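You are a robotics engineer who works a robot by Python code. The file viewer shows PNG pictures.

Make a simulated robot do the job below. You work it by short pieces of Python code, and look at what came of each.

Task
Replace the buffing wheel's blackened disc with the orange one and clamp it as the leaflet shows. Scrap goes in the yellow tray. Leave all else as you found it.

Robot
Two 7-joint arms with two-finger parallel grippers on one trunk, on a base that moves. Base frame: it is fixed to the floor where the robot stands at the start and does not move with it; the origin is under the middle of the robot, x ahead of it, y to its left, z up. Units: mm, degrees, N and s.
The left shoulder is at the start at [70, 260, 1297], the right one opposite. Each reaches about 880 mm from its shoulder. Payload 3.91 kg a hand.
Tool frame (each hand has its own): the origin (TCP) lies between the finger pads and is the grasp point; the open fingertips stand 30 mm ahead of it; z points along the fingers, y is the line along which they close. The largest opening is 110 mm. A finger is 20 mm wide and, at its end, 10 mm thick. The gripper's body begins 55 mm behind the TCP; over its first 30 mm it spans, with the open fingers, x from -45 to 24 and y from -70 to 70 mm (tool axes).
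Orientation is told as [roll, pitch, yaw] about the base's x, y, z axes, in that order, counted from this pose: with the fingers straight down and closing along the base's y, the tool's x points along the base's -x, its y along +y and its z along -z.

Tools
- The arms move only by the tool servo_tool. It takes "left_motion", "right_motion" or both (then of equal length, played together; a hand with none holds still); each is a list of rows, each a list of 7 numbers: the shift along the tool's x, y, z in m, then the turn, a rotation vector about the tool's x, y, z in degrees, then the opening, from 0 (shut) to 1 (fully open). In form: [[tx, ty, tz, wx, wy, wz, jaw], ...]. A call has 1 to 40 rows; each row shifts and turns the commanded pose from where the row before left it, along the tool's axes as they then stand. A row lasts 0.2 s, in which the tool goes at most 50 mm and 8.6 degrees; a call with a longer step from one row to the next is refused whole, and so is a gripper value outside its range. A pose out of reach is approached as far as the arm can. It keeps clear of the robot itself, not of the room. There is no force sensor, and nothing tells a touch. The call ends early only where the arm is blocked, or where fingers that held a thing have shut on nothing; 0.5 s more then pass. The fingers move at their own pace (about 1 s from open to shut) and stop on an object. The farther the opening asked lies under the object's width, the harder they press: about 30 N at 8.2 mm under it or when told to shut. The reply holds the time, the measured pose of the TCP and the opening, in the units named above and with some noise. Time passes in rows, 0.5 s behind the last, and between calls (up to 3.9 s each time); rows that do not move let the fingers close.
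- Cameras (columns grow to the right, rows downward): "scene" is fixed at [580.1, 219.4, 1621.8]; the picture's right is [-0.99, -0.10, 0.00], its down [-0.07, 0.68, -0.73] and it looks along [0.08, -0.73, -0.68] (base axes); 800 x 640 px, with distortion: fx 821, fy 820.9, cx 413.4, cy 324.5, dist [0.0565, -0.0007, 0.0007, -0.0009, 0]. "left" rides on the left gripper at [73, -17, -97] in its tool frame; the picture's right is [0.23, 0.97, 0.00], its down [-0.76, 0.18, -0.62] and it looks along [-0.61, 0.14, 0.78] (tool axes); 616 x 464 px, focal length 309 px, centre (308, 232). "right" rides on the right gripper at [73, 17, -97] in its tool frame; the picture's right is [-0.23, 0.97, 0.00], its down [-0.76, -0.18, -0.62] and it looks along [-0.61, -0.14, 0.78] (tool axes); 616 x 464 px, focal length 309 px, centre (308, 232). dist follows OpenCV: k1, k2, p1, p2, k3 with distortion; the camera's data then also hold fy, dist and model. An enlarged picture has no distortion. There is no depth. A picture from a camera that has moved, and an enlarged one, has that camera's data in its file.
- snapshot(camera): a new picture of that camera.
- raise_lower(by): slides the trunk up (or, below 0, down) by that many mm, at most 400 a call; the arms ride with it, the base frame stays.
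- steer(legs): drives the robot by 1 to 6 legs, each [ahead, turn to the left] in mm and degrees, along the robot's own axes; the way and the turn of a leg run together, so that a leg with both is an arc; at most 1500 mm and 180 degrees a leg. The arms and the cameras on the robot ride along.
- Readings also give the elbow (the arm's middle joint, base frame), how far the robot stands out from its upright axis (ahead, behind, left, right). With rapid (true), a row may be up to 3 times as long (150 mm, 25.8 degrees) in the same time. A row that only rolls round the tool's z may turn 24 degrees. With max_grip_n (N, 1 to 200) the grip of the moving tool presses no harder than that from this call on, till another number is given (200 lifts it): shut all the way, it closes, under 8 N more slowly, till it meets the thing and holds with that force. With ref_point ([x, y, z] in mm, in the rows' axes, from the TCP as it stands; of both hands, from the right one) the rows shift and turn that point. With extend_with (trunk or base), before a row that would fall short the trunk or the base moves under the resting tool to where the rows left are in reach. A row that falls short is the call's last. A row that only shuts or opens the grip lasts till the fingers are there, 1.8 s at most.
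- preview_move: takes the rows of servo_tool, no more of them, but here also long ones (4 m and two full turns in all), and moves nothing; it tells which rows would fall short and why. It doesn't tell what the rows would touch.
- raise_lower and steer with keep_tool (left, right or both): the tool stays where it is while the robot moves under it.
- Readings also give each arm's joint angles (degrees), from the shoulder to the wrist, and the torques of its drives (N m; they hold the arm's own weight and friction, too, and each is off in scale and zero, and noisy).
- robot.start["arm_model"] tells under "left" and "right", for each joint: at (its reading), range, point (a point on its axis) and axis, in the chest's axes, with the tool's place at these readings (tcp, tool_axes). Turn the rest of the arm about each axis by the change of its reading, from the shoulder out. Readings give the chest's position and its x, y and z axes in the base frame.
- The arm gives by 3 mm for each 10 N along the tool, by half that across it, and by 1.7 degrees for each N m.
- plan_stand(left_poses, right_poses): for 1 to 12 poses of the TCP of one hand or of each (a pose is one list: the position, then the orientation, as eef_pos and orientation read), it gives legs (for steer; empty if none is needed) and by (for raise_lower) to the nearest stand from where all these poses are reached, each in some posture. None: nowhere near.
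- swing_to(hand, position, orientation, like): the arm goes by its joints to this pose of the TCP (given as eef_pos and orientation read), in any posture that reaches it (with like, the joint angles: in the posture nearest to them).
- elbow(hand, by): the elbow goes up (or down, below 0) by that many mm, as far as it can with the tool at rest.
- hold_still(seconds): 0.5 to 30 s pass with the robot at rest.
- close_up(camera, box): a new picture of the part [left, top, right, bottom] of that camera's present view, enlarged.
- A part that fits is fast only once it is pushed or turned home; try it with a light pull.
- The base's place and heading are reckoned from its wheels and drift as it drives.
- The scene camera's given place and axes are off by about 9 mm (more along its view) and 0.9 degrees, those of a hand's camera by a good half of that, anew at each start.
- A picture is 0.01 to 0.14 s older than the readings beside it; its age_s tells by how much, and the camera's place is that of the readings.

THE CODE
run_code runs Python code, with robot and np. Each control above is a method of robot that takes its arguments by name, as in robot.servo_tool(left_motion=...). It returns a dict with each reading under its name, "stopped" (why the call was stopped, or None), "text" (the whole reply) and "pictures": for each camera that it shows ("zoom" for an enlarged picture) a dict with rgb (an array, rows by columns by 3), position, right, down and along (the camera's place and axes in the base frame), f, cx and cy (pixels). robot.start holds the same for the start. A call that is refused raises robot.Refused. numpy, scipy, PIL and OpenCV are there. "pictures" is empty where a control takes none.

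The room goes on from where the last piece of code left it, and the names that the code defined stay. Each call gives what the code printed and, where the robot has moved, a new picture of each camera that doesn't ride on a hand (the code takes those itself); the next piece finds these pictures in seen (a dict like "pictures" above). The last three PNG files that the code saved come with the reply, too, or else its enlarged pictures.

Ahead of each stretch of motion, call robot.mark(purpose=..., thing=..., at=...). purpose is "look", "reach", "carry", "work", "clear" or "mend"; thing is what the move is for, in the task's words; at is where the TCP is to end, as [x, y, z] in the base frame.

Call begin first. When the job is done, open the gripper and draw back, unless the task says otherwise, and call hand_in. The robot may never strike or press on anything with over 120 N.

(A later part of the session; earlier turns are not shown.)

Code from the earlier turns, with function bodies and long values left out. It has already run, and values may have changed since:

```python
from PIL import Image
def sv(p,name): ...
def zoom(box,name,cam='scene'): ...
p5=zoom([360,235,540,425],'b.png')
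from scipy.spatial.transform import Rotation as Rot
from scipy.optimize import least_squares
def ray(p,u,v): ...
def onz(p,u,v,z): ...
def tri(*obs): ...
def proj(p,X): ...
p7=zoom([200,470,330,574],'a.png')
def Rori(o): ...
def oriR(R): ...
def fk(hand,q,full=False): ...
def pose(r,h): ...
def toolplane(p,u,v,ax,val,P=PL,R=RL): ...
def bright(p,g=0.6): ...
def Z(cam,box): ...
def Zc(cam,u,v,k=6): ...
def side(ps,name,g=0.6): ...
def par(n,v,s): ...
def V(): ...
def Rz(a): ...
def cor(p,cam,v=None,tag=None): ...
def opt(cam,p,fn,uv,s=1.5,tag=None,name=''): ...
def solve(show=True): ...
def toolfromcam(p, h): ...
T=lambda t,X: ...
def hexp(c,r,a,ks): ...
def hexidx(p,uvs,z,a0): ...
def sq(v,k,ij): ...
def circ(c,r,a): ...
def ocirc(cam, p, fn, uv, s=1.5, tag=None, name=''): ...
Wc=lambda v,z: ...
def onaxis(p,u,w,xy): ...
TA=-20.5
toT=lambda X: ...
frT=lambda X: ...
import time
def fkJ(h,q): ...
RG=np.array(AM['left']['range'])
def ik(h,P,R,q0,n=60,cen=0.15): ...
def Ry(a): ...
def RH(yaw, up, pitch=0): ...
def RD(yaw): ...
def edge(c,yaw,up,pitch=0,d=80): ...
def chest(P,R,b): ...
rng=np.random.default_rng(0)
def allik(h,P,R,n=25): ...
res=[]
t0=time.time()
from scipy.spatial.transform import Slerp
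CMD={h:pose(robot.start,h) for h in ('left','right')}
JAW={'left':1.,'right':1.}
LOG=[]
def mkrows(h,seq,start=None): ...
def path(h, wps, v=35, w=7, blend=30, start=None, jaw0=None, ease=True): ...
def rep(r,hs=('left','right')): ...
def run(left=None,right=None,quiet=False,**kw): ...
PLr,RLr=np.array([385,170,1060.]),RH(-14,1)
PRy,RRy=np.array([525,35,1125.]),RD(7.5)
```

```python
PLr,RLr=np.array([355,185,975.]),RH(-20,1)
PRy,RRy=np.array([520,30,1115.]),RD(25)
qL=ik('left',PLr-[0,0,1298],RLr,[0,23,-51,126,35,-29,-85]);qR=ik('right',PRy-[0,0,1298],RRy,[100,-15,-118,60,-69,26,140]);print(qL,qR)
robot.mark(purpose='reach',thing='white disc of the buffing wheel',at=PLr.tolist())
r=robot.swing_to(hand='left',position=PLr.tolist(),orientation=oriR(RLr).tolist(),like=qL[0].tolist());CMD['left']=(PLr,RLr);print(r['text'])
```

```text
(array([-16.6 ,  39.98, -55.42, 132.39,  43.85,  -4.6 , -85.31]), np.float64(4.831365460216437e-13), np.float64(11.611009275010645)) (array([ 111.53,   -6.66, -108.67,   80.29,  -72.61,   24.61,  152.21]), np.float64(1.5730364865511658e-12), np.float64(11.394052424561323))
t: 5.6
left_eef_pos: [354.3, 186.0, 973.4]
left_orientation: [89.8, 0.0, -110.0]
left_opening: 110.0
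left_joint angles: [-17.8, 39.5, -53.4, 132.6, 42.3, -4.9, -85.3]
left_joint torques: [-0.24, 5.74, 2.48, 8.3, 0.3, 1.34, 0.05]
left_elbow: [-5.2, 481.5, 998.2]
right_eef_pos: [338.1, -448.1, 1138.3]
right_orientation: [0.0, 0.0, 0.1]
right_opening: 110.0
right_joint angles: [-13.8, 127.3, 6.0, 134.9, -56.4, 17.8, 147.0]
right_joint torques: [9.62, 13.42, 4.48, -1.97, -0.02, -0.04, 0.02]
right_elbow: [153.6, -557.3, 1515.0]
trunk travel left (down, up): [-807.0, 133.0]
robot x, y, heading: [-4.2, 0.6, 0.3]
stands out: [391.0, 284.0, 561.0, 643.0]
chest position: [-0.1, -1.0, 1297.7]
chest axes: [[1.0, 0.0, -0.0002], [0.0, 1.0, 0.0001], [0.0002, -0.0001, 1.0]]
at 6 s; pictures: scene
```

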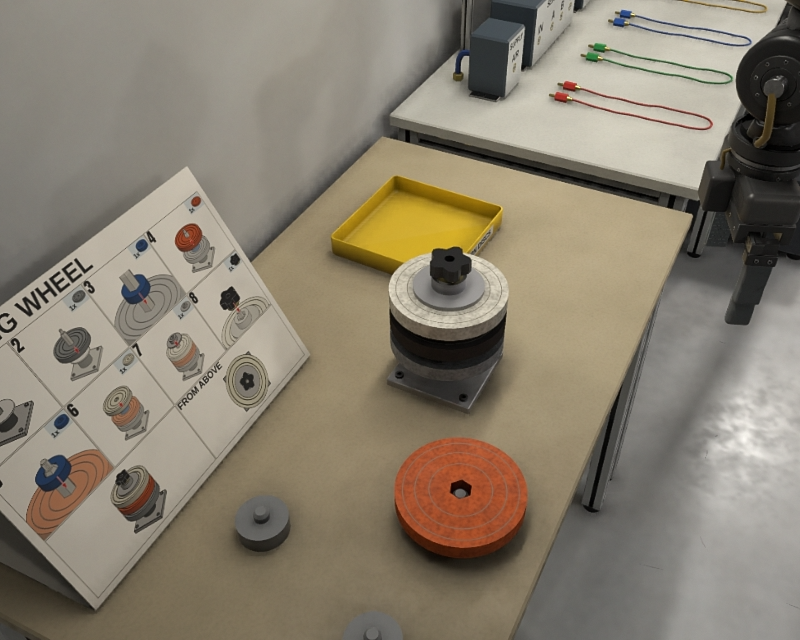

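```python
robot.mark(purpose='reach',thing='star knob of the buffing wheel',at=PRy.tolist())
r=robot.swing_to(hand='right',position=PRy.tolist(),orientation=oriR(RRy).tolist(),like=qR[0].tolist());CMD['right']=(PRy,RRy);print(r['text'])
L1=robot.snapshot(camera='left')['pictures']['left'];R1=robot.snapshot(camera='right')['pictures']['right']
side([L1,R1],'a.png',0.8)
```

```text
Traceback (most recent call last):
  File "code18", line 3, in <module>
    r=robot.swing_to(hand='right',position=PRy.tolist(),orientation=oriR(RRy).tolist(),like=qR[0].tolist());CMD['right']=(PRy,RRy);print(r['text'])
Refused: it found no way there; nothing moved
at 6 s; pictures: scene
```

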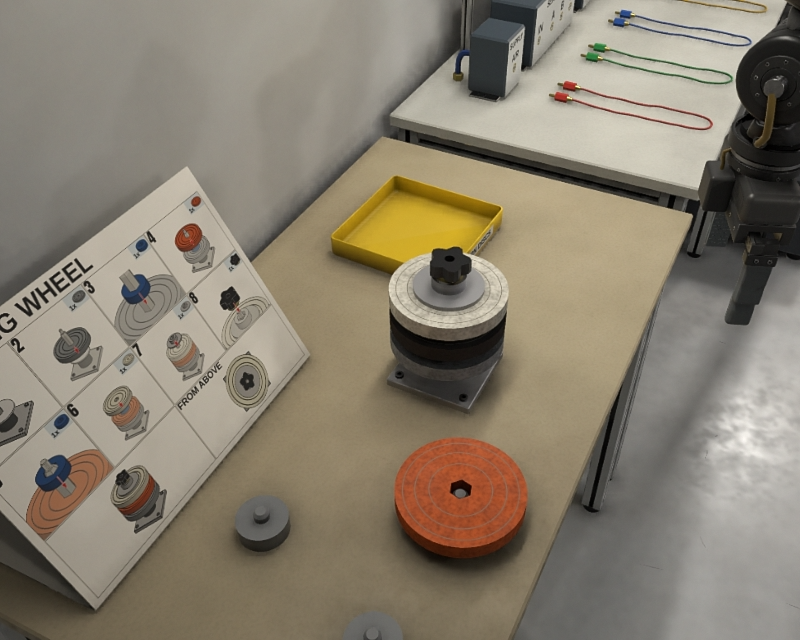

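```python
def ikfix(h,P,R,q0,j,val):
    def f(x):
        q=np.insert(x,j,val);p,A,_,_=fkJ(h,q);return np.r_[(P-p),300*Rot.from_matrix(R@A.T).as_rotvec()]
    s=least_squares(f,np.delete(np.array(q0,float),j));q=np.insert(s.x,j,val);return q,np.linalg.norm(s.fun),np.minimum(q-RG[:,0],RG[:,1]-q).min()
qs=np.array(robot.start['right_joint angles']);ps=fkJ('right',qs)[0]
for P in ([520,30,1115],[520,0,1080],[500,-100,1115],[500,-100,1075],[480,-200,1115],[480,-200,1075],[450,-300,1115],[450,-300,1075]):
    P=np.array(P,float)-[0,0,1298]
    for j3 in (-100,-110,-120,-130,-140):
        q,e,m=ikfix('right',P,RD(25),qR[0],2,j3)
        X=np.array([fkJ('right',qs+(q-qs)*s)[0] for s in np.linspace(0,1,21)]);d=(P-ps)/np.linalg.norm(P-ps)
        print(P+[0,0,1298],q.round(),round(e,1),round(m),'sink',round(min(P[2],ps[2])-X[:,2].min()),'dev',round(np.linalg.norm(np.cross(X-ps,d),axis=1).max()))
```

```text
[ 520.   30. 1115.] [ 106.   -6. -100.   78.  -82.   19.  148.] 0.0 2 sink 114 dev 140
[ 520.   30. 1115.] [ 112.   -7. -110.   81.  -71.   25.  153.] 0.0 13 sink 102 dev 126
[ 520.   30. 1115.] [ 118.   -9. -120.   84.  -58.   31.  159.] 0.0 13 sink 91 dev 112
[ 520.   30. 1115.] [ 124.  -12. -130.   86.  -44.   36.  166.] 0.0 6 sink 80 dev 99
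[ 520.   30. 1115.] [ 129.  -16. -140.   88.  -29.   39.  173.] 0.0 -1 sink 70 dev 90
[ 520.    0. 1080.] [ 102.   -1. -100.   83.  -81.   13.  149.] 0.0 3 sink 92 dev 135
[ 520.    0. 1080.] [ 108.   -2. -110.   86.  -71.   20.  153.] 0.0 13 sink 81 dev 122
[ 520.    0. 1080.] [ 114.   -4. -120.   88.  -59.   25.  158.] 0.0 14 sink 70 dev 110
[ 520.    0. 1080.] [ 120.   -8. -130.   90.  -46.   29.  164.] 0.0 8 sink 59 dev 98
[ 520.    0. 1080.] [ 125.  -12. -140.   92.  -31.   32.  170.] 0.0 2 sink 50 dev 95
[ 500. -100. 1115.] [ 108.   15. -100.  102.  -81.   16.  152.] 0.0 3 sink 90 dev 106
[ 500. -100. 1115.] [ 114.   13. -110.  103.  -71.   19.  154.] 0.0 13 sink 84 dev 99
[ 500. -100. 1115.] [ 120.   11. -120.  105.  -60.   23.  157.] 0.0 15 sink 77 dev 92
[ 500. -100. 1115.] [ 126.    7. -130.  106.  -48.   25.  161.] 0.0 11 sink 71 dev 86
[ 500. -100. 1115.] [ 131.    2. -140.  107.  -35.   28.  164.] 0.0 7 sink 66 dev 100
[ 500. -100. 1075.] [ 102.   15. -100.  102.  -81.   10.  152.] 0.0 3 sink 71 dev 111
[ 500. -100. 1075.] [ 108.   13. -110.  103.  -71.   14.  154.] 0.0 13 sink 64 dev 103
[ 500. -100. 1075.] [ 115.   11. -120.  104.  -60.   17.  157.] 0.0 15 sink 57 dev 95
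[ 500. -100. 1075.] [ 120.    7. -130.  105.  -48.   20.  160.] 0.0 12 sink 49 dev 88
[ 500. -100. 1075.] [ 125.    2. -140.  106.  -36.   23.  164.] 0.0 7 sink 43 dev 100
[ 480. -200. 1115.] [ 108.   30. -100.  114.  -83.   14.  148.] 0.0 1 sink 80 dev 95
[ 480. -200. 1115.] [ 115.   29. -110.  114.  -74.   16.  149.] 0.0 10 sink 77 dev 93
[ 480. -200. 1115.] [ 121.   26. -120.  115.  -65.   18.  151.] 0.0 19 sink 75 dev 91
[ 480. -200. 1115.] [ 126.   23. -130.  116.  -54.   20.  153.] 0.0 17 sink 72 dev 90
[ 480. -200. 1115.] [ 131.   18. -140.  116.  -43.   22.  155.] 0.0 7 sink 69 dev 105
[ 480. -200. 1075.] [ 103.   30. -100.  113.  -82.    9.  148.] 0.0 2 sink 62 dev 99
[ 480. -200. 1075.] [ 109.   29. -110.  114.  -74.   11.  149.] 0.0 10 sink 59 dev 95
[ 480. -200. 1075.] [ 115.   26. -120.  115.  -64.   13.  151.] 0.0 20 sink 55 dev 92
[ 480. -200. 1075.] [ 121.   23. -130.  116.  -54.   15.  152.] 0.0 17 sink 52 dev 89
[ 480. -200. 1075.] [ 126.   18. -140.  116.  -43.   16.  154.] 0.0 7 sink 48 dev 102
[ 450. -300. 1115.] [ 109.   46. -100.  122.  -86.   13.  140.] 0.0 -2 sink 71 dev 89
[ 450. -300. 1115.] [ 116.   45. -110.  122.  -79.   15.  141.] 0.0 5 sink 72 dev 91
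[ 450. -300. 1115.] [ 122.   43. -120.  123.  -72.   16.  141.] 0.0 12 sink 73 dev 93
[ 450. -300. 1115.] [ 128.   40. -130.  123.  -63.   17.  142.] 0.0 17 sink 74 dev 98
[ 450. -300. 1115.] [ 133.   36. -140.  123.  -54.   17.  143.] 0.0 7 sink 74 dev 107
[ 450. -300. 1075.] [ 103.   46. -100.  122.  -85.    8.  140.] 0.0 -1 sink 53 dev 92
[ 450. -300. 1075.] [ 110.   45. -110.  122.  -78.    9.  140.] 0.0 6 sink 54 dev 92
[ 450. -300. 1075.] [ 116.   43. -120.  122.  -70.   10.  141.] 0.0 14 sink 54 dev 92
[ 450. -300. 1075.] [ 122.   40. -130.  123.  -62.   11.  142.] 0.0 17 sink 55 dev 92
[ 450. -300. 1075.] [ 127.   36. -140.  123.  -53.   12.  143.] 0.0 7 sink 55 dev 100
at 6 s; pictures: none, as the robot has not moved
```

```python
PRy,RRy=np.array([500,-100,1062.]),RD(36)
qR=ikfix('right',PRy-[0,0,1298],RRy,qR[0],2,-130);print(qR)
robot.mark(purpose='reach',thing='star knob of the buffing wheel',at=PRy.tolist())
r=robot.swing_to(hand='right',position=PRy.tolist(),orientation=oriR(RRy).tolist(),like=qR[0].tolist());CMD['right']=(PRy,RRy);print(r['text'])
rA=r
L1=robot.snapshot(camera='left')['pictures']['left'];R1=robot.snapshot(camera='right')['pictures']['right']
side([L1,R1],'a.png',0.8)
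```

```text
(array([ 118.44,    6.99, -130.  ,  105.19,  -48.61,   18.66,  148.96]), np.float64(1.584998251202333e-12), np.float64(17.0))
Traceback (most recent call last):
  File "code20", line 5, in <module>
    r=robot.swing_to(hand='right',position=PRy.tolist(),orientation=oriR(RRy).tolist(),like=qR[0].tolist());CMD['right']=(PRy,RRy);print(r['text'])
Refused: it found no way there; nothing moved
at 6 s; pictures: scene
```

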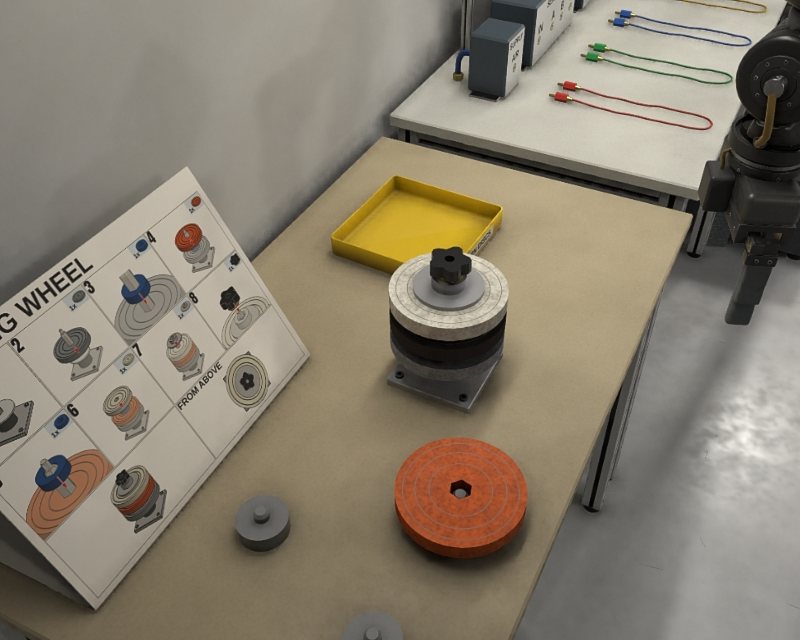

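```python
cands=[([520,30,1115],25,None),([520,0,1085],36,None),([520,0,1080],43,-135),([500,-100,1075],36,None),([500,-100,1062],36,-138),([500,-100,1045],36,-125),([520,-120,1030],36,-120),([480,-200,1040],36,-120),([500,-200,1010],36,-115),([560,-200,1050],36,-120),([450,-300,1030],25,-120)]
done=False
for P,yw,j3 in cands:
    P=np.array(P,float);kw={}
    if j3: kw['like']=ikfix('right',P-[0,0,1298],RD(yw),qR[0],2,j3)[0].tolist()
    robot.mark(purpose='reach',thing='star knob of the buffing wheel',at=P.tolist())
    try:
        r=robot.swing_to(hand='right',position=P.tolist(),orientation=oriR(RD(yw)).tolist(),**kw)
    except robot.Refused as e:
        print(P,j3,e);continue
    CMD['right']=(P,RD(yw));print('OK',P,j3,r['text']);done=True;break
if done:
    rA=r
    L1=robot.snapshot(camera='left')['pictures']['left'];R1=robot.snapshot(camera='right')['pictures']['right']
    side([L1,R1],'a.png',0.8)
```

```text
[ 520.   30. 1115.] None it found no way there; nothing moved
[ 520.    0. 1085.] None it found no way there; nothing moved
[ 520.    0. 1080.] -135 it found no way there; nothing moved
[ 500. -100. 1075.] None it found no way there; nothing moved
[ 500. -100. 1062.] -138 it found no way there; nothing moved
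[ 500. -100. 1045.] -125 it found no way there; nothing moved
[ 520. -120. 1030.] -120 it found no way there; nothing moved
[ 480. -200. 1040.] -120 it found no way there; nothing moved
[ 500. -200. 1010.] -115 it found no way there; nothing moved
[ 560. -200. 1050.] -120 it found no way there; nothing moved
OK [ 450. -300. 1030.] -120 t: 10.1
left_eef_pos: [354.2, 185.5, 973.7]
left_orientation: [89.8, 0.0, -110.0]
left_opening: 110.0
left_joint angles: [-17.7, 39.4, -53.5, 132.7, 42.3, -5.0, -85.5]
left_joint torques: [0.3, 6.74, 2.61, 8.21, 0.27, 1.31, 0.05]
left_elbow: [-6.0, 483.8, 999.8]
right_eef_pos: [450.0, -299.3, 1028.9]
right_orientation: [0.3, -0.1, 24.9]
right_opening: 110.0
right_joint angles: [109.1, 43.1, -119.9, 120.7, -68.6, 3.8, 139.8]
right_joint torques: [18.91, -2.75, 6.02, 0.22, -0.1, -0.14, 0.08]
right_elbow: [353.7, -499.6, 1376.1]
trunk travel left (down, up): [-807.0, 133.0]
robot x, y, heading: [-4.2, 0.6, 0.3]
stands out: [498.0, 284.0, 561.0, 577.0]
chest position: [-0.3, -0.7, 1297.5]
chest axes: [[1.0, 0.0, -0.0001], [0.0, 1.0, -0.0001], [0.0001, 0.0001, 1.0]]
at 10 s; pictures: scene, a.png
```

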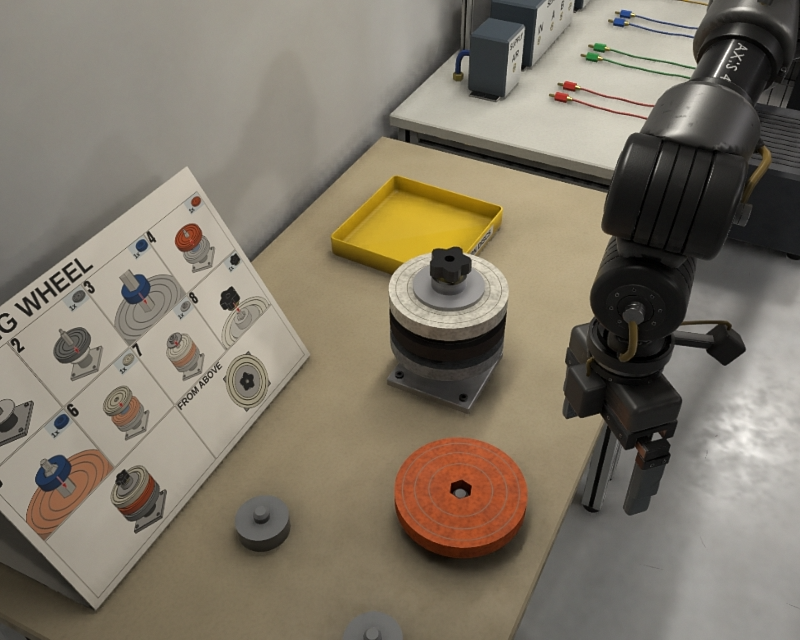

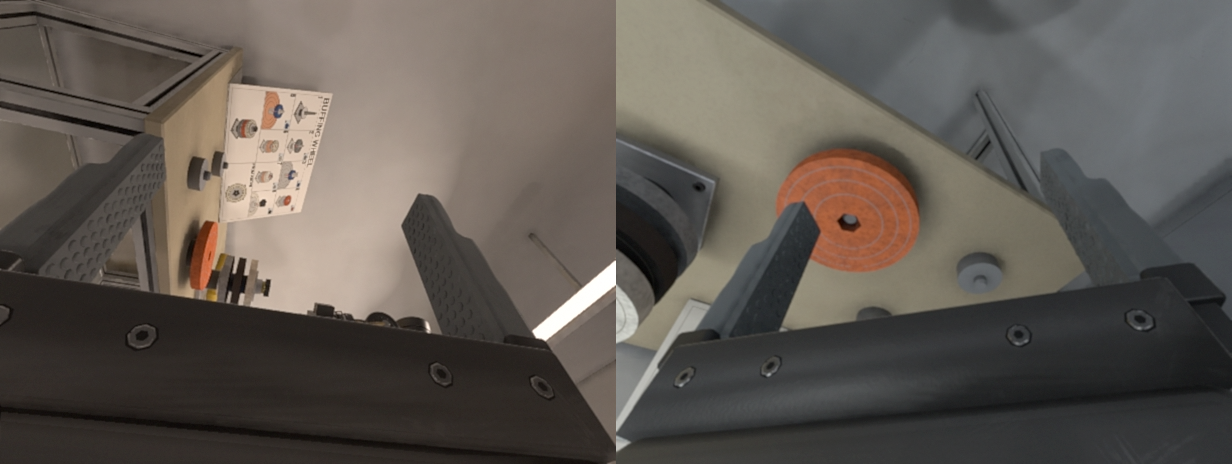

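```python
lf=Z('left',[175,78,375,228])
Image.fromarray(np.rot90(np.asarray(lf['rgb']).astype(np.uint8))).resize((928,1232),Image.LANCZOS).save('a.png')
l1w=Zc('left',235,268);l1s=Zc('left',210,175)
side([l1w,l1s],'b.png',.8)
r1o=Zc('right',234,222);r1s=Zc('right',364,275);r1p=Zc('right',80,188)
side([r1o,r1s,r1p],'c.png',.8)
```

```text
at 10 s; pictures: a.png, b.png, c.png
```

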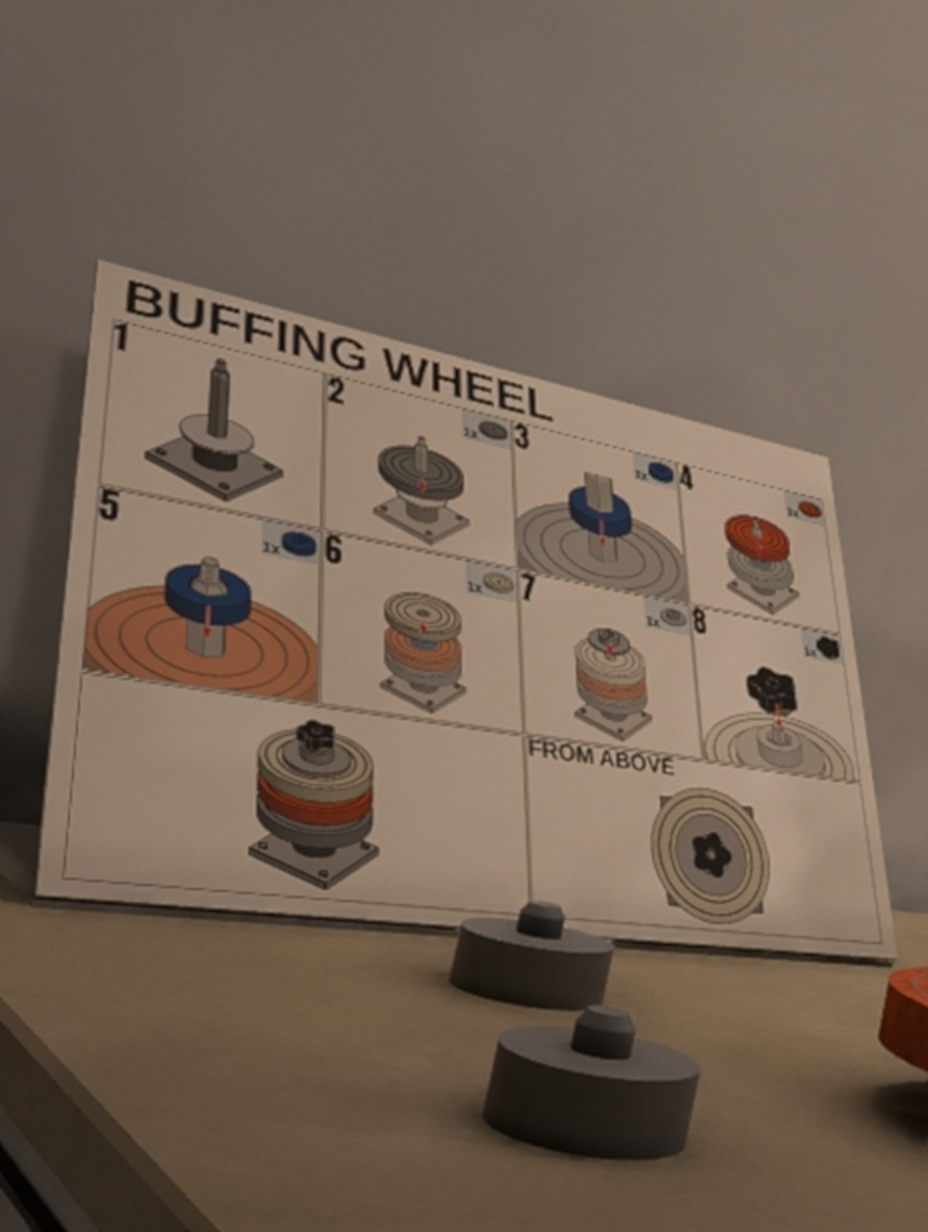

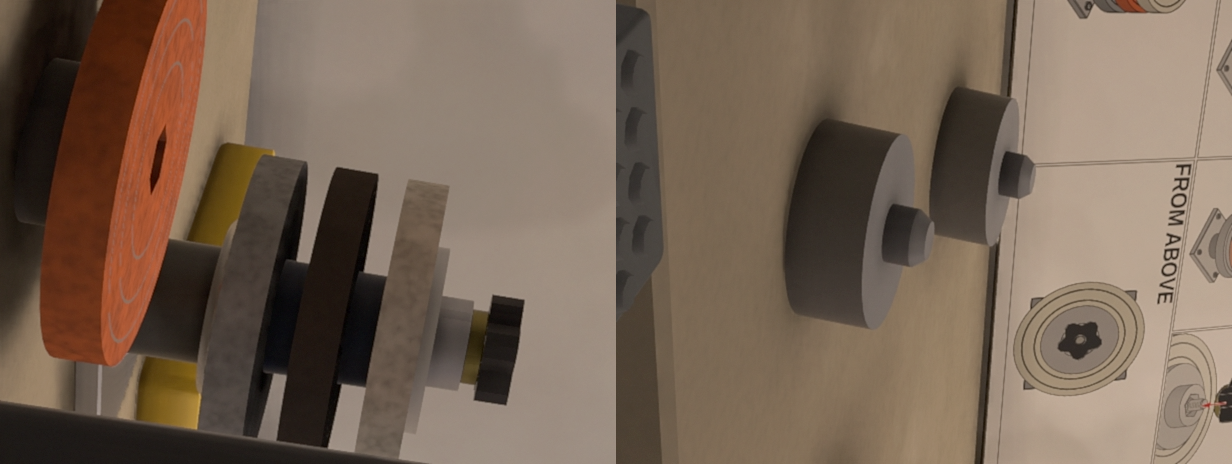

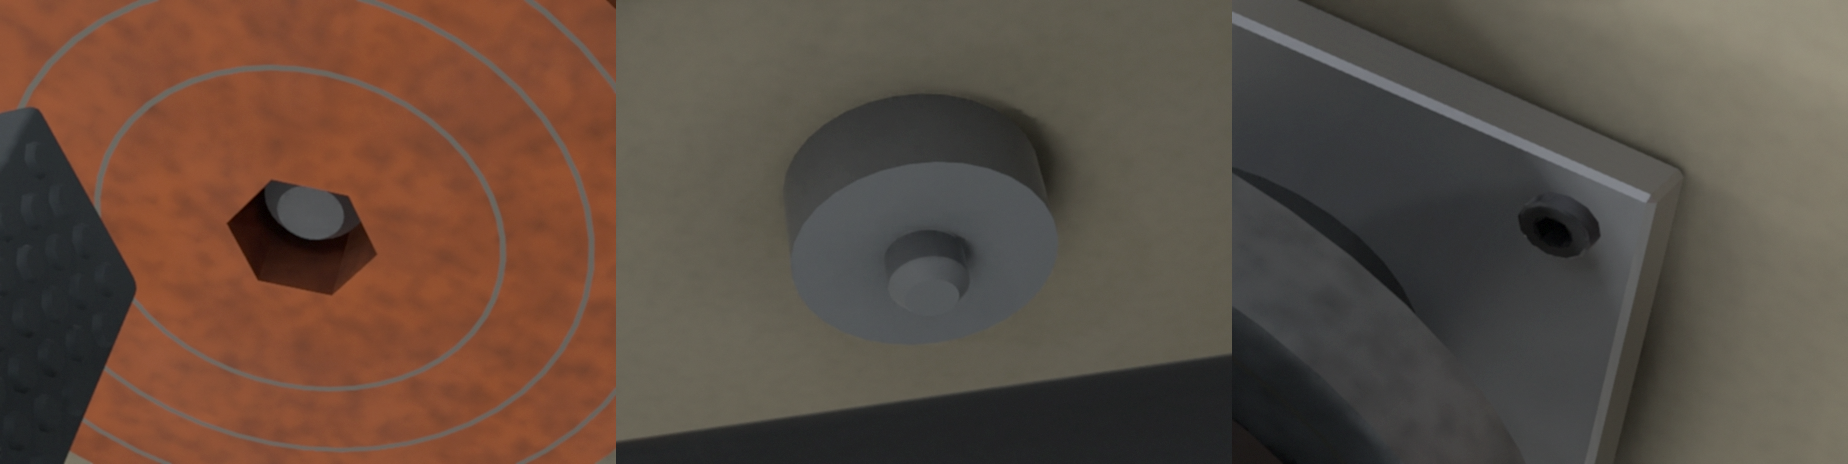

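```python
def tagp(n): par(n,np.zeros(6),[.5,.5,.5,.06,.06,.06]);return n
tagp('R1');tagp('L1')
uv=[(227,222),(272,180),(347,196),(377,255),(332,295),(258,280)]
k1=hexidx(r1o,uv,865,26.5)
opt('right',r1o,lambda v:hexp(v['O'],v['hexr'][0],v['Oa'][0],k1),uv,tag='R1',name='hexR1')
opt('right',r1s,lambda v:v['S2'],[(932-616,296)],2,tag='R1',name='s2R1')
opt('right',r1p,lambda v:sq(v,'scr',[(-1,1)]),[(1552-1232,232)],2,tag='R1',name='scrR1')
opt('left',l1s,lambda v:v['S2'],[(929-616,240)],2,tag='L1',name='s2L1')
par('S1',[800,-305],50);par('zk',1017,20)
opt('left',l1s,lambda v:np.r_[v['S1'],v['S2'][2]],[(1032-616,177)],2,tag='L1',name='s1L1')
opt('scene',p7,lambda v:np.r_[v['S1'],v['S2'][2]],[(370.5,252.5)],1.5,name='s1S')
opt('left',l1w,lambda v:v['O'],[(159,159)],2,tag='L1',name='oL1')
opt('left',l1w,lambda v:Wc(v,v['zk'][0]),[(516.5,351)],3,tag='L1',name='kL1')
opt('scene',p5,lambda v:Wc(v,v['zk'][0]),[(399,79)],1.5,name='kS')
solve()
P=np.array([525,25,1095.]);sq1=path('right',[(P,RD(25),84)],v=42)
print(robot.preview_move(right_motion=mkrows('right',sq1))['text'])
```

```text
[ -94.64 -153.61  147.04   85.7    26.87  -33.65]
scene [ 3.94 -7.34 -0.07  0.68 -0.09 -0.02] +- [2.84 2.86 1.47 0.18 0.17 0.1 ]
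left [ 6.28 -1.09  8.99 -0.22 -0.06 -0.26] +- [0.27 0.28 0.29 0.09 0.08 0.09]
right [ 1.78 -3.41 -0.16  0.07 -0.01 -0.13] +- [0.46 0.39 0.32 0.13 0.15 0.1 ]
O [ 583.22 -350.83  861.67] +- [0.64 0.73 0.77]
hexr [13.41] +- [0.09]
Oa [26.48] +- [0.37]
L0 [-0.12 -0.12  0.23 -0.04  0.   -0.01] +- [0.48 0.48 0.49 0.06 0.06 0.06]
R0 [-0.09  0.01  0.14 -0.   -0.    0.01] +- [0.46 0.46 0.45 0.06 0.05 0.05]
W [ 616.39 -576.62] +- [0.73 1.15]
Wa [-20.61] +- [0.27]
scr [ 47.04 835.71] +- [0.23 1.12]
plate [ 59.46 830.04] +- [0.34 1.28]
S2 [ 659.16 -176.65  852.53] +- [0.87 0.8  0.87]
Rd [75.04] +- [0.22]
zw [967.94] +- [0.85]
th [20.28] +- [0.4]
pitch [34.89] +- [0.3]
R1 [-0.39 -0.07 -0.04 -0.    0.02 -0.03] +- [0.44 0.42 0.44 0.06 0.05 0.06]
L1 [ 0.    0.08  0.11 -0.03 -0.02 -0.  ] +- [0.49 0.49 0.49 0.06 0.06 0.06]
S1 [ 803.86 -305.24] +- [1.09 1.14]
zk [1014.05] +- [0.97]
rms [('fl', 1.5), ('fl', 1.3), ('fr', 1.3), ('fr', 1.6), ('hexS', 0.5), ('hexR', 0.6), ('hexL', 0.6), ('scrS', 0.5), ('scrR', 0.4), ('plS', 0.9), ('plR', 0.6), ('s2L', 1.0), ('frS', 0.7), ('s2S', 0.5), ('oS', 0.2), ('oS', 0.1), ('wS', 0.4), ('wS', 0.3), ('wS', 0.1), ('wS', 0.0), ('wR', 0.5), ('wR', 0.4), ('wR', 0.2), ('wR', 0.2), ('hexR1', 0.4), ('s2R1', 0.4), ('scrR1', 0.4), ('s2L1', 0.6), ('s1L1', 0.3), ('s1S', 0.0), ('oL1', 0.3), ('kL1', 0.8), ('kS', 0.2)]
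every row is in reach
at 10 s; pictures: scene
```

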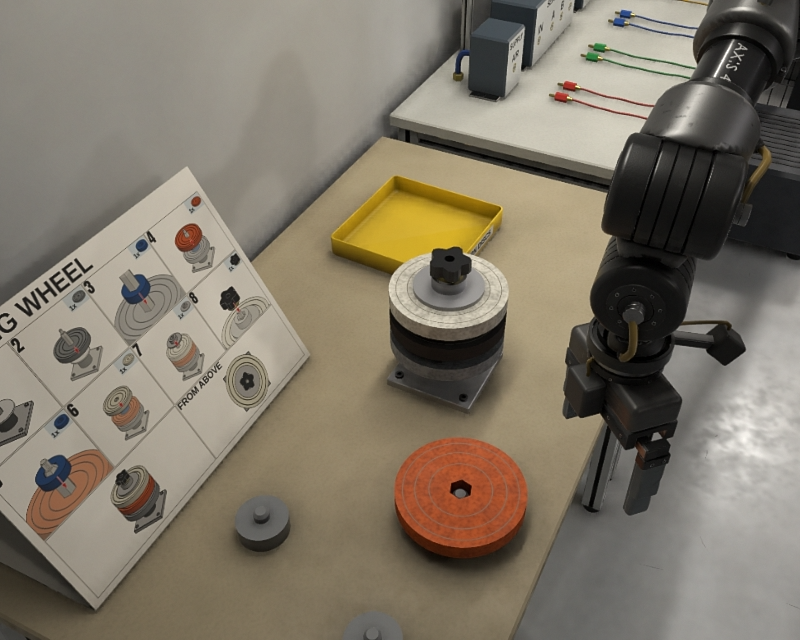

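```python
kz0=Zc('scene',449,290);side([kz0],'b.png',.55)
robot.mark(purpose='reach',thing='star knob of the buffing wheel',at=P.tolist())
r=run(right=sq1);rB0=r
B=frT([215,-312,0]);hd=-26.5
ang=np.degrees(np.arctan2(B[1],B[0]));dist=np.linalg.norm(B)
robot.mark(purpose='reach',thing='star knob of the buffing wheel',at=(B+Rz(hd)@P).tolist())
r=robot.steer(legs=[[0,float(ang)],[float(dist),0],[0,float(hd-ang)]]);print(B,r['text']);rB=r
L2=robot.snapshot(camera='left')['pictures']['left'];R2=robot.snapshot(camera='right')['pictures']['right']
side([L2,R2],'a.png',0.8)
```

```text
t 12.7 stopped None base [-4.2, 0.6, 0.3] chest [-0.2, -0.8, 1297.7]
  right [ 523.1   24.8 1094.7] err [-1.9 -0.2 -0.3] [-0.04  0.09  0.2 ] open 85.2 
    q [109.4, -6.2, -109.3, 80.2, -72.1, 22.7, 151.5] tq [23.14, 3.83, 5.75, -1.97, 0.09, -0.13, 0.08]
[  92.12 -367.54    0.  ] t: 20.8
left_eef_pos: [464.9, -388.8, 975.4]
left_orientation: [89.8, -0.1, -138.9]
left_opening: 110.0
left_joint angles: [-17.8, 39.3, -53.4, 132.8, 42.2, -5.0, -85.6]
left_joint torques: [0.62, 6.02, 2.49, 7.93, 0.28, 1.37, -0.01]
left_elbow: [293.1, 45.4, 997.9]
right_eef_pos: [536.0, -612.0, 1096.1]
right_orientation: [0.1, 0.1, -3.8]
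right_opening: 85.2
right_joint angles: [109.3, -6.1, -109.2, 80.2, -72.2, 22.6, 151.5]
right_joint torques: [22.57, 3.74, 5.74, -1.98, 0.03, -0.09, 0.04]
right_elbow: [344.3, -751.1, 1411.3]
trunk travel left (down, up): [-807.0, 133.0]
robot x, y, heading: [66.0, -380.4, -29.2]
stands out: [572.0, 284.0, 560.0, 323.0]
chest position: [65.8, -378.4, 1297.8]
chest axes: [[0.8749, -0.4843, -0.0002], [0.4843, 0.8749, 0.0004], [0.0, -0.0004, 1.0]]
at 21 s; pictures: scene, b.png, a.png
```

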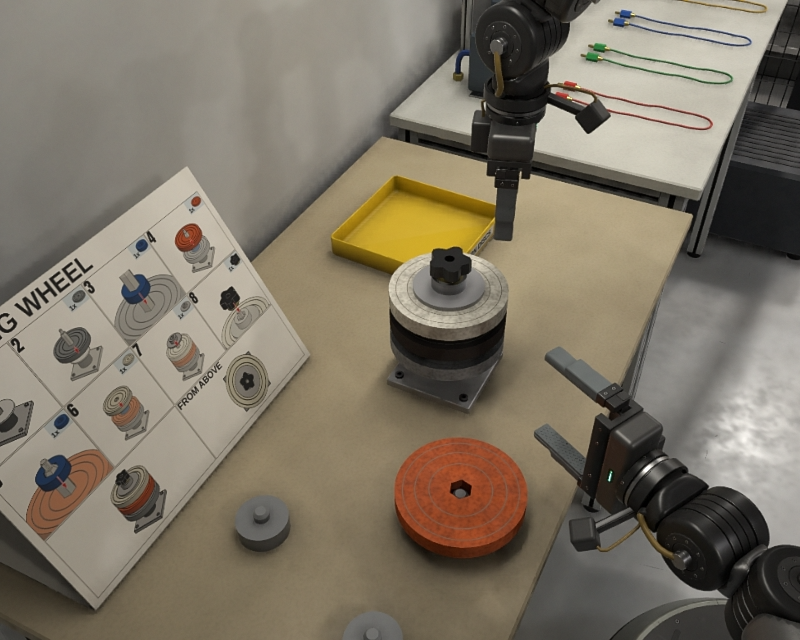

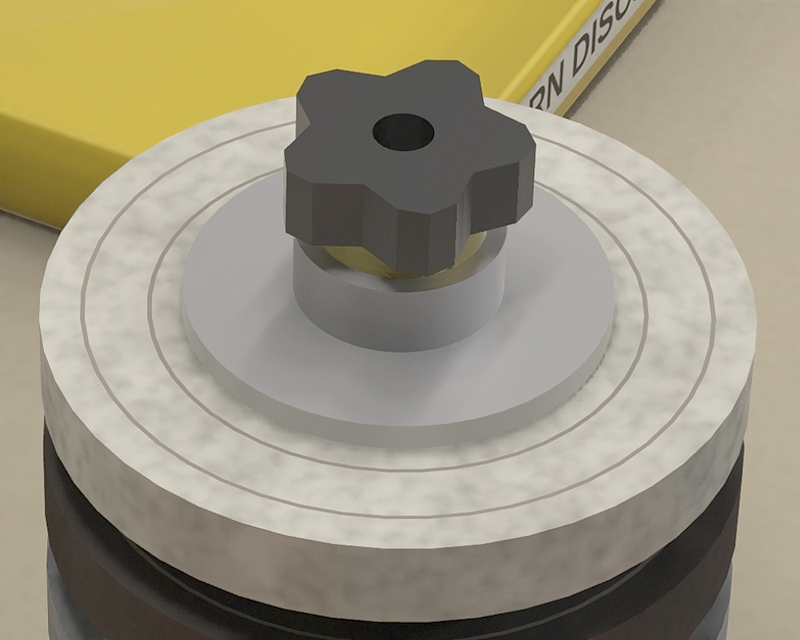

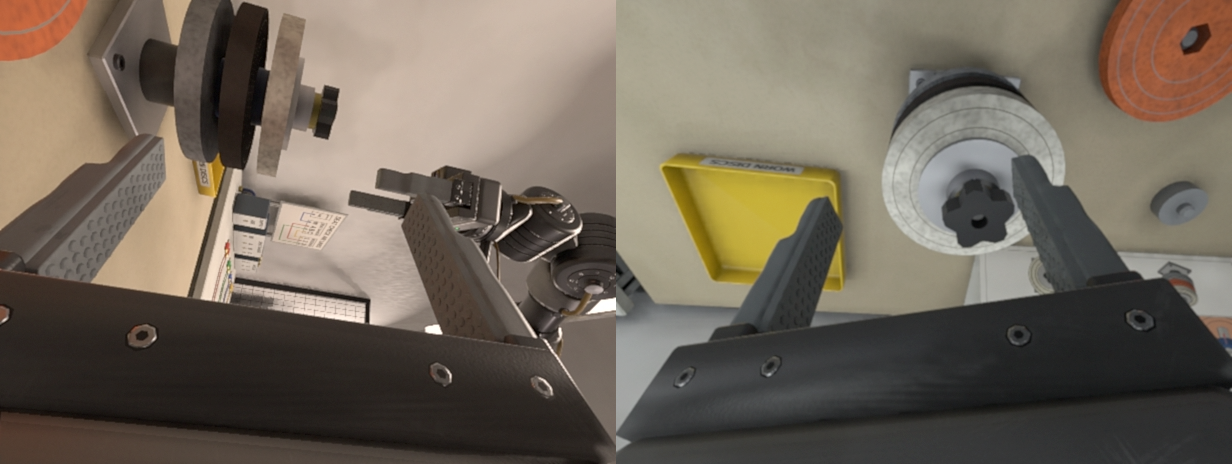

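```python
v=V();W=v['W'];O=v['O'];S2=v['S2']
print(proj(cor(R2,'right'),[Wc(v,v['zk'][0]),O]),proj(cor(L2,'left'),Wc(v,v['zk'][0])))
cR2=cor(R2,'right')
tc=np.array([onz(cR2,*uv,857) for uv in [(659-616,164),(836-616,180),(843-616,291),(713-616,281)]]);print([toT(x) for x in tc]);TC=tc.mean(0)
for ah,tn in [(0,0),(20,3),(20,5),(25,7),(30,5),(30,8)]:
    c=np.array([65.8,-378.4,0])+Rz(-29+tn/2)@[ah,0,0];b=(c[0],c[1],-29+tn,1298);ms={}
    for n,(P,R),q0 in [('S2b',edge([*S2[:2],852],TA,1,0,120),[-31,46,-28,96,49,17,-45]),('Ob',edge([*O[:2],852],TA,1,0,120),[-31,26,-28,96,49,17,-65]),('Whi',edge([*W,1030],TA-20,1),[-7,25,-40,135,37,-19,-94]),('tray',edge([*TC[:2],860],TA-28,1,22),[46,-11,-84,48,23,-36,-35]),('trayhi',edge([*TC[:2],930],TA-28,1,15),[46,-11,-84,48,23,-36,-35])]:
        q,e,m=ik('left',*chest(P,R,b),q0,n=40);ms[n]=round(m-e)
    for n,z in dict(hi=1080,sp=968).items():
        q,e,m=ik('right',*chest(np.r_[W,z],RD(120),b),[100,-15,-118,60,-69,26,10],n=40);ms[n]=round(m-e)
    print(ah,tn,ms)
```

```text
[[382.35 236.45]
 [588.96  52.19]] [[339.2   96.27]]
[array([ 820.64, -690.46,  857.  ]), array([ 828.87, -484.39,  857.  ]), array([1033.95, -496.36,  857.  ]), array([1023.18, -699.77,  857.  ])]
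0 0 {'S2b': 28, 'Ob': 32, 'Whi': 20, 'tray': 13, 'trayhi': 16, 'hi': -20, 'sp': -43}
20 3 {'S2b': 29, 'Ob': 32, 'Whi': 19, 'tray': 10, 'trayhi': 14, 'hi': 7, 'sp': 6}
20 5 {'S2b': 31, 'Ob': 33, 'Whi': 21, 'tray': 7, 'trayhi': 11, 'hi': 10, 'sp': 9}
25 7 {'S2b': 33, 'Ob': 33, 'Whi': 21, 'tray': 5, 'trayhi': 9, 'hi': 14, 'sp': 13}
30 5 {'S2b': 30, 'Ob': 32, 'Whi': 19, 'tray': 9, 'trayhi': 12, 'hi': 11, 'sp': 10}
30 8 {'S2b': 33, 'Ob': 33, 'Whi': 21, 'tray': 4, 'trayhi': 8, 'hi': 16, 'sp': 15}
at 21 s; pictures: none, as the robot has not moved
```

```python
r2k=Zc('right',361,215);r2o=Zc('right',578,40);r2s=Zc('right',562,204)
side([r2k,r2o,r2s],'a.png',.7)
l2k=Zc('left',310,110);l2p=Zc('left',118,62)
side([l2k,l2p],'b.png',.7)
s2f=Zc('scene',570,400);side([s2f],'c.png',.7)
```

```text
at 21 s; pictures: a.png, b.png, c.png
```

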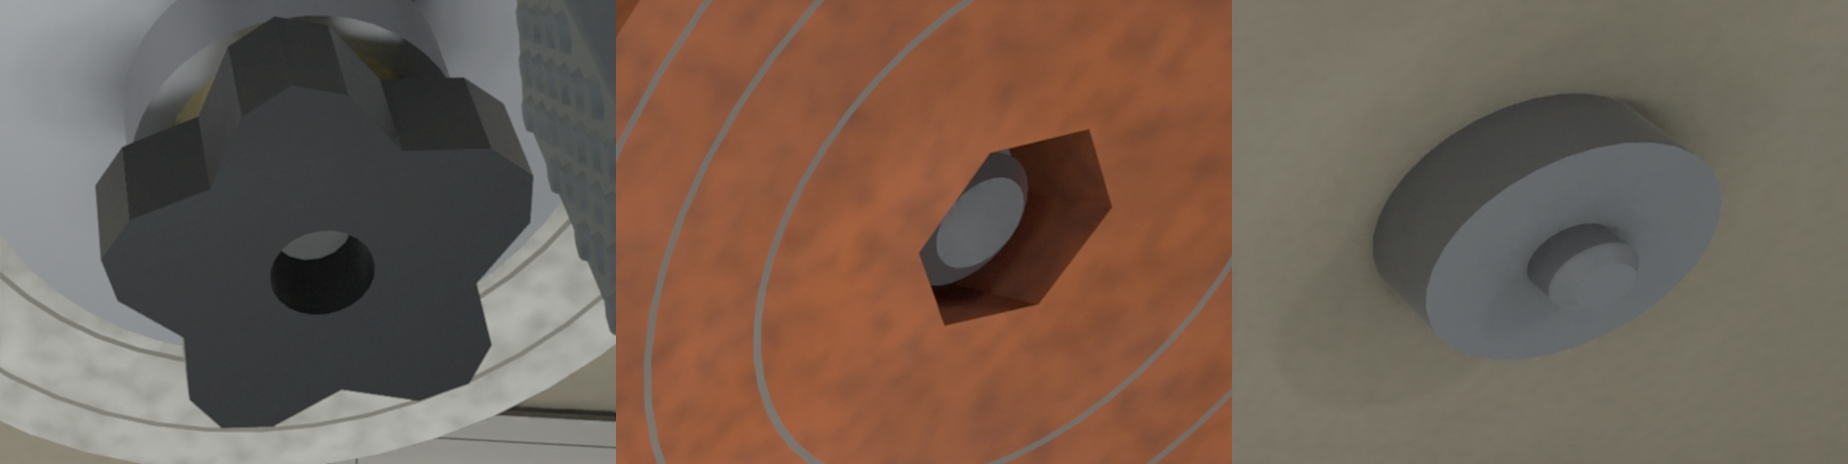

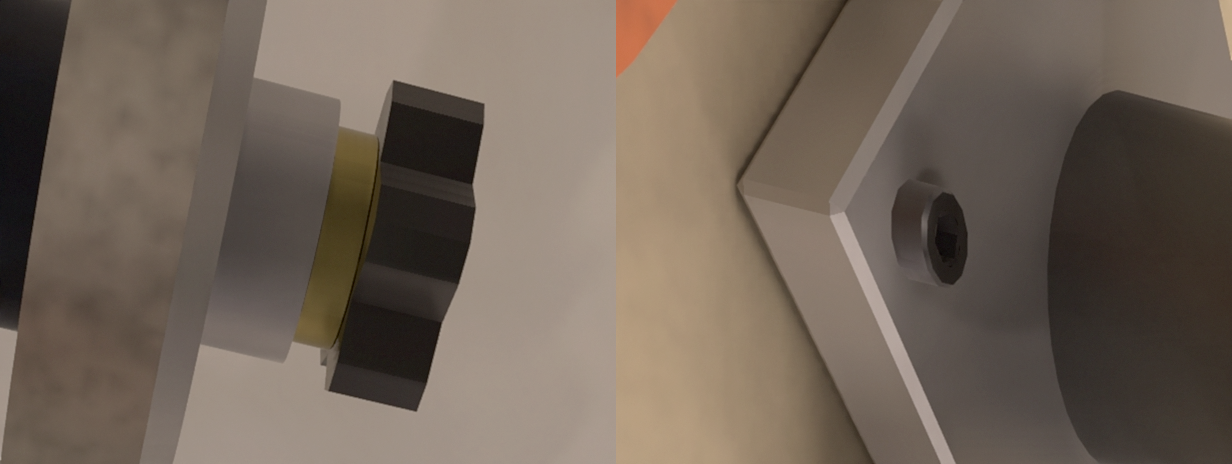

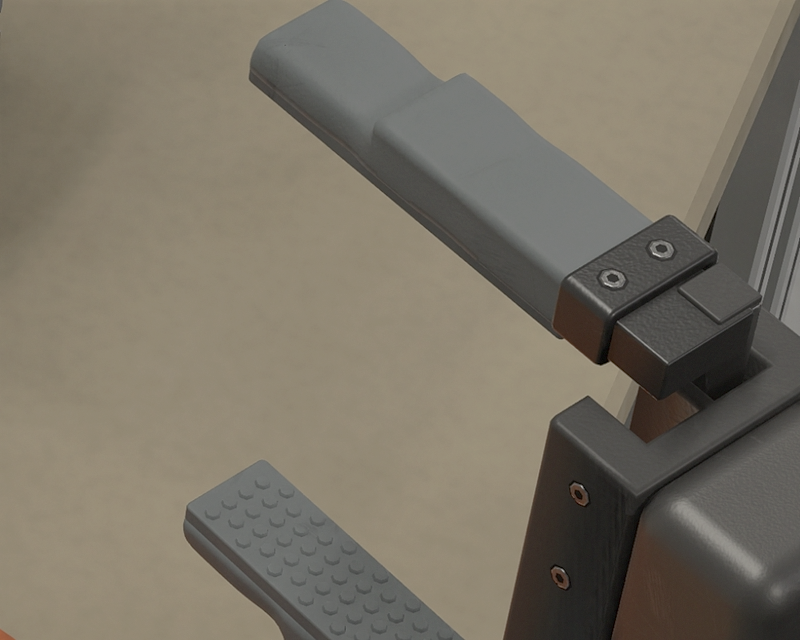

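```python
C0=np.array([600.,-450,0])
def r2w(X,e): return (np.array(X,float)-C0)@Rz(e[2]).T+C0+[e[0],e[1],0]
def w2r(X,e): return (np.array(X,float)-C0-[e[0],e[1],0])@Rz(e[2])+C0
def rv(a):
    a=np.radians(a);K=np.array([[0,-a[2],a[1]],[a[2],0,-a[0]],[-a[1],a[0],0]]);return np.eye(3)+K+K@K/2
def cor(p,cam,v=None,tag=None):
    v=v or V();c=v[cam]
    Rc=np.stack([p['right'],p['down'],p['along']],1)
    pos=p['position']+Rc@c[:3];Rc=Rc@rv(c[3:])
    if tag is not None:
        e=v[tag];pos=pos+e[:3];Rc=rv(e[3:])@Rc
    if cam!='scene' and p.get('ep'):
        e=v[p['ep']];pos=r2w(pos,e);Rc=Rz(e[2])@Rc
    q={k:p[k] for k in ('f','cx','cy','fy','dist') if k in p}
    q.update(position=pos,right=Rc[:,0],down=Rc[:,1],along=Rc[:,2]);return q
par('E1',[0,10,0],[40,40,4])
for p in (r2k,r2o,r2s,l2k,l2p,R2,L2): p['ep']='E1'
tagp('R2');tagp('L2')
uv=[(u-616,w) for u,w in [(919,254),(991,152),(1089,129),(1112,207),(1039,304),(945,325)]]
k2=hexidx(r2o,uv,862,26.5)
opt('right',r2o,lambda v:hexp(v['O'],v['hexr'][0],v['Oa'][0],k2),uv,2,tag='R2',name='hexR2')
opt('right',r2s,lambda v:v['S2'],[(1607-1232,286)],3,tag='R2',name='s2R2')
opt('right',r2k,lambda v:Wc(v,v['zk'][0]),[(322.5,272)],2,tag='R2',name='kR2')
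opt('left',l2p,lambda v:sq(v,'scr',[(-1,1)]),[(948-616,239)],2,tag='L2',name='scrL2')
par('ka',35,10);par('kr',[18,26],5)
def star(v,ks,i,off):
    a=np.radians(v['ka'][0]+off+72*np.array(ks));return Wc(v,v['zk'][0])+np.stack([np.cos(a),np.sin(a),0*a],1)*v['kr'][i]
def staridx(p,uvs,z,a0):
    X=np.array([onz(p,*uv,z) for uv in uvs]);X-=X.mean(0);a=np.degrees(np.arctan2(X[:,1],X[:,0]));print(a,np.linalg.norm(X,axis=1));return np.round((a-a0)/72).astype(int)
uv=[(210,189),(402,151),(477,284),(341,390),(184,336)];k3=staridx(r2k,uv,1014,71)
opt('right',r2k,lambda v:star(v,k3,0,36),uv,2,tag='R2',name='valR2')
uv=[(293,85),(531,176),(470,384),(223,428),(102,259)];k4=staridx(r2k,uv,1014,35)
opt('right',r2k,lambda v:star(v,k4,1,0),uv,2,tag='R2',name='lobR2')
uv=[(307,76),(458,60),(536,143),(429,213),(286,169)];k5=staridx(kz0,uv,1014,35)
opt('scene',kz0,lambda v:star(v,k5,1,0),uv,2,name='lobS')
opt('scene',kz0,lambda v:Wc(v,v['zk'][0]),[(403.5,132)],1.5,name='kS')
tl2=toolfromcam(L2,'left')
def TW(t,X,ep,tag): return lambda v:r2w(t[0]+v[tag][:3]+np.atleast_2d(X)@t[1].T,v[ep])
opt('scene',s2f,TW(tl2,[[10,-55,30],[-10,-55,30],[10,55,30]],'E1','L2'),[(186,504),(263,458),(248,78)],3,name='flS')
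solve()
v=V();W=v['W'];O=v['O'];S2=v['S2']
cR2=cor(R2,'right',v,'R2')
tc=np.array([onz(cR2,*uv,857) for uv in [(659-616,164),(836-616,180),(843-616,291),(713-616,281)]]);print([toT(x) for x in tc]);TC=tc.mean(0)
c0=r2w([65.8,-378.4,0],v['E1']);h0=-29+v['E1'][2];print(c0,h0)
for ah,tn in [(0,0),(15,2),(20,3),(20,5),(30,3)]:
    c=c0+Rz(h0+tn/2)@[ah,0,0];b=(c[0],c[1],h0+tn,1298);ms={}
    for n,(P,R),q0 in [('tray',edge([*TC[:2],860],TA-28,1,22),[46,-11,-84,48,23,-36,-35]),('trayhi',edge([*TC[:2],930],TA-28,1,15),[46,-11,-84,48,23,-36,-35])]:
        q,e,m=ik('left',*chest(P,R,b),q0,n=40);ms[n]=round(m-e)
    for n,z in dict(hi=1080,sp=968).items():
        q,e,m=ik('right',*chest(np.r_[W,z],RD(120),b),[100,-15,-118,60,-69,26,10],n=40);ms[n]=round(m-e)
    print(ah,tn,ms,q)
```

```text
[ -93.46 -154.76  145.82   85.86   25.75  -34.6 ]
[-147.26  140.63   68.13   -3.53  -75.97] [19.12 19.08 19.17 19.14 18.93]
[ 176.44  104.87   32.65  -39.14 -111.55] [27.19 26.81 27.23 27.11 27.07]
[ -37.63 -111.13  177.96  105.35   32.77] [25.93 25.97 26.45 25.81 26.27]
scene [ 4.47 -9.47 -0.99  0.56 -0.12 -0.04] +- [2.51 2.43 1.41 0.14 0.15 0.09]
left [ 6.35 -1.    9.03 -0.17 -0.07 -0.37] +- [0.28 0.28 0.29 0.1  0.09 0.09]
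right [ 0.97 -3.82  0.05 -0.08  0.29 -0.11] +- [0.34 0.33 0.31 0.11 0.11 0.09]
O [ 582.64 -349.61  863.22] +- [0.58 0.62 0.65]
hexr [13.4] +- [0.07]
Oa [26.95] +- [0.31]
L0 [-0.12 -0.09  0.11 -0.02  0.01 -0.02] +- [0.47 0.48 0.48 0.06 0.06 0.06]
R0 [-0.28 -0.08  0.23 -0.03  0.03  0.03] +- [0.45 0.44 0.45 0.05 0.05 0.06]
W [ 616.53 -575.  ] +- [0.57 0.83]
Wa [-20.73] +- [0.24]
scr [ 47.02 836.48] +- [0.23 0.7 ]
plate [ 59.35 831.15] +- [0.33 0.97]
S2 [ 661.39 -178.19  850.23] +- [0.93 0.85 0.94]
Rd [74.96] +- [0.22]
zw [968.73] +- [0.64]
th [20.13] +- [0.41]
pitch [34.84] +- [0.3]
R1 [ 0.05  0.09 -0.23 -0.08  0.03 -0.04] +- [0.43 0.41 0.45 0.06 0.05 0.06]
L1 [ 0.01  0.24 -0.09 -0.04  0.03  0.  ] +- [0.49 0.5  0.48 0.06 0.06 0.06]
S1 [ 804.66 -306.51] +- [0.99 1.1 ]
zk [1015.78] +- [0.58]
E1 [15.03 11.18  1.58] +- [0.62 0.83 0.15]
R2 [ 0.01  0.61 -0.77  0.15 -0.08  0.01] +- [0.44 0.5  0.51 0.08 0.06 0.06]
L2 [-0.01 -0.61  0.68 -0.01 -0.   -0.01] +- [0.44 0.5  0.51 0.06 0.06 0.06]
ka [34.21] +- [0.25]
kr [18.61 26.5 ] +- [0.14 0.14]
rms [('fl', 1.6), ('fl', 1.3), ('fr', 1.2), ('fr', 1.5), ('hexS', 0.7), ('hexR', 0.7), ('hexL', 0.5), ('scrS', 1.0), ('scrR', 0.4), ('plS', 1.0), ('plR', 0.6), ('s2L', 0.4), ('frS', 0.4), ('s2S', 4.5), ('oS', 0.7), ('oS', 0.0), ('wS', 1.1), ('wS', 1.1), ('wS', 0.5), ('wS', 0.5), ('wR', 0.5), ('wR', 1.1), ('wR', 0.6), ('wR', 0.1), ('hexR1', 0.7), ('s2R1', 5.9), ('scrR1', 1.3), ('s2L1', 2.1), ('s1L1', 0.7), ('s1S', 0.1), ('oL1', 2.1), ('kL1', 1.6), ('kS', 0.4), ('hexR2', 0.8), ('s2R2', 301.5), ('kR2', 0.2), ('scrL2', 0.1), ('valR2', 0.5), ('lobR2', 0.7), ('lobS', 0.9), ('kS', 0.7), ('flS', 1.1)]
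[array([ 843.69, -666.34,  857.  ]), array([ 846.47, -462.32,  857.  ]), array([1051.52, -468.1 ,  857.  ]), array([1045.2 , -669.82,  857.  ])]
[  79.06 -381.97    0.  ] -27.42049942550396
0 0 {'tray': 15, 'trayhi': 18, 'hi': 4, 'sp': 3} [  91.69  -20.47 -117.01   46.65  -70.26   19.76   12.78]
15 2 {'tray': 13, 'trayhi': 17, 'hi': 9, 'sp': 8} [  92.67  -14.85 -114.23   58.08  -69.79   15.12   19.66]
20 3 {'tray': 12, 'trayhi': 16, 'hi': 11, 'sp': 10} [  93.08  -12.74 -113.86   62.11  -69.37   13.92   22.33]
20 5 {'tray': 9, 'trayhi': 13, 'hi': 14, 'sp': 13} [  93.5    -9.53 -113.74   66.07  -68.89   12.83   24.85]
30 3 {'tray': 13, 'trayhi': 16, 'hi': 12, 'sp': 11} [  93.45  -11.98 -113.53   65.65  -69.01   12.87   24.9 ]
at 21 s; pictures: none, as the robot has not moved
```

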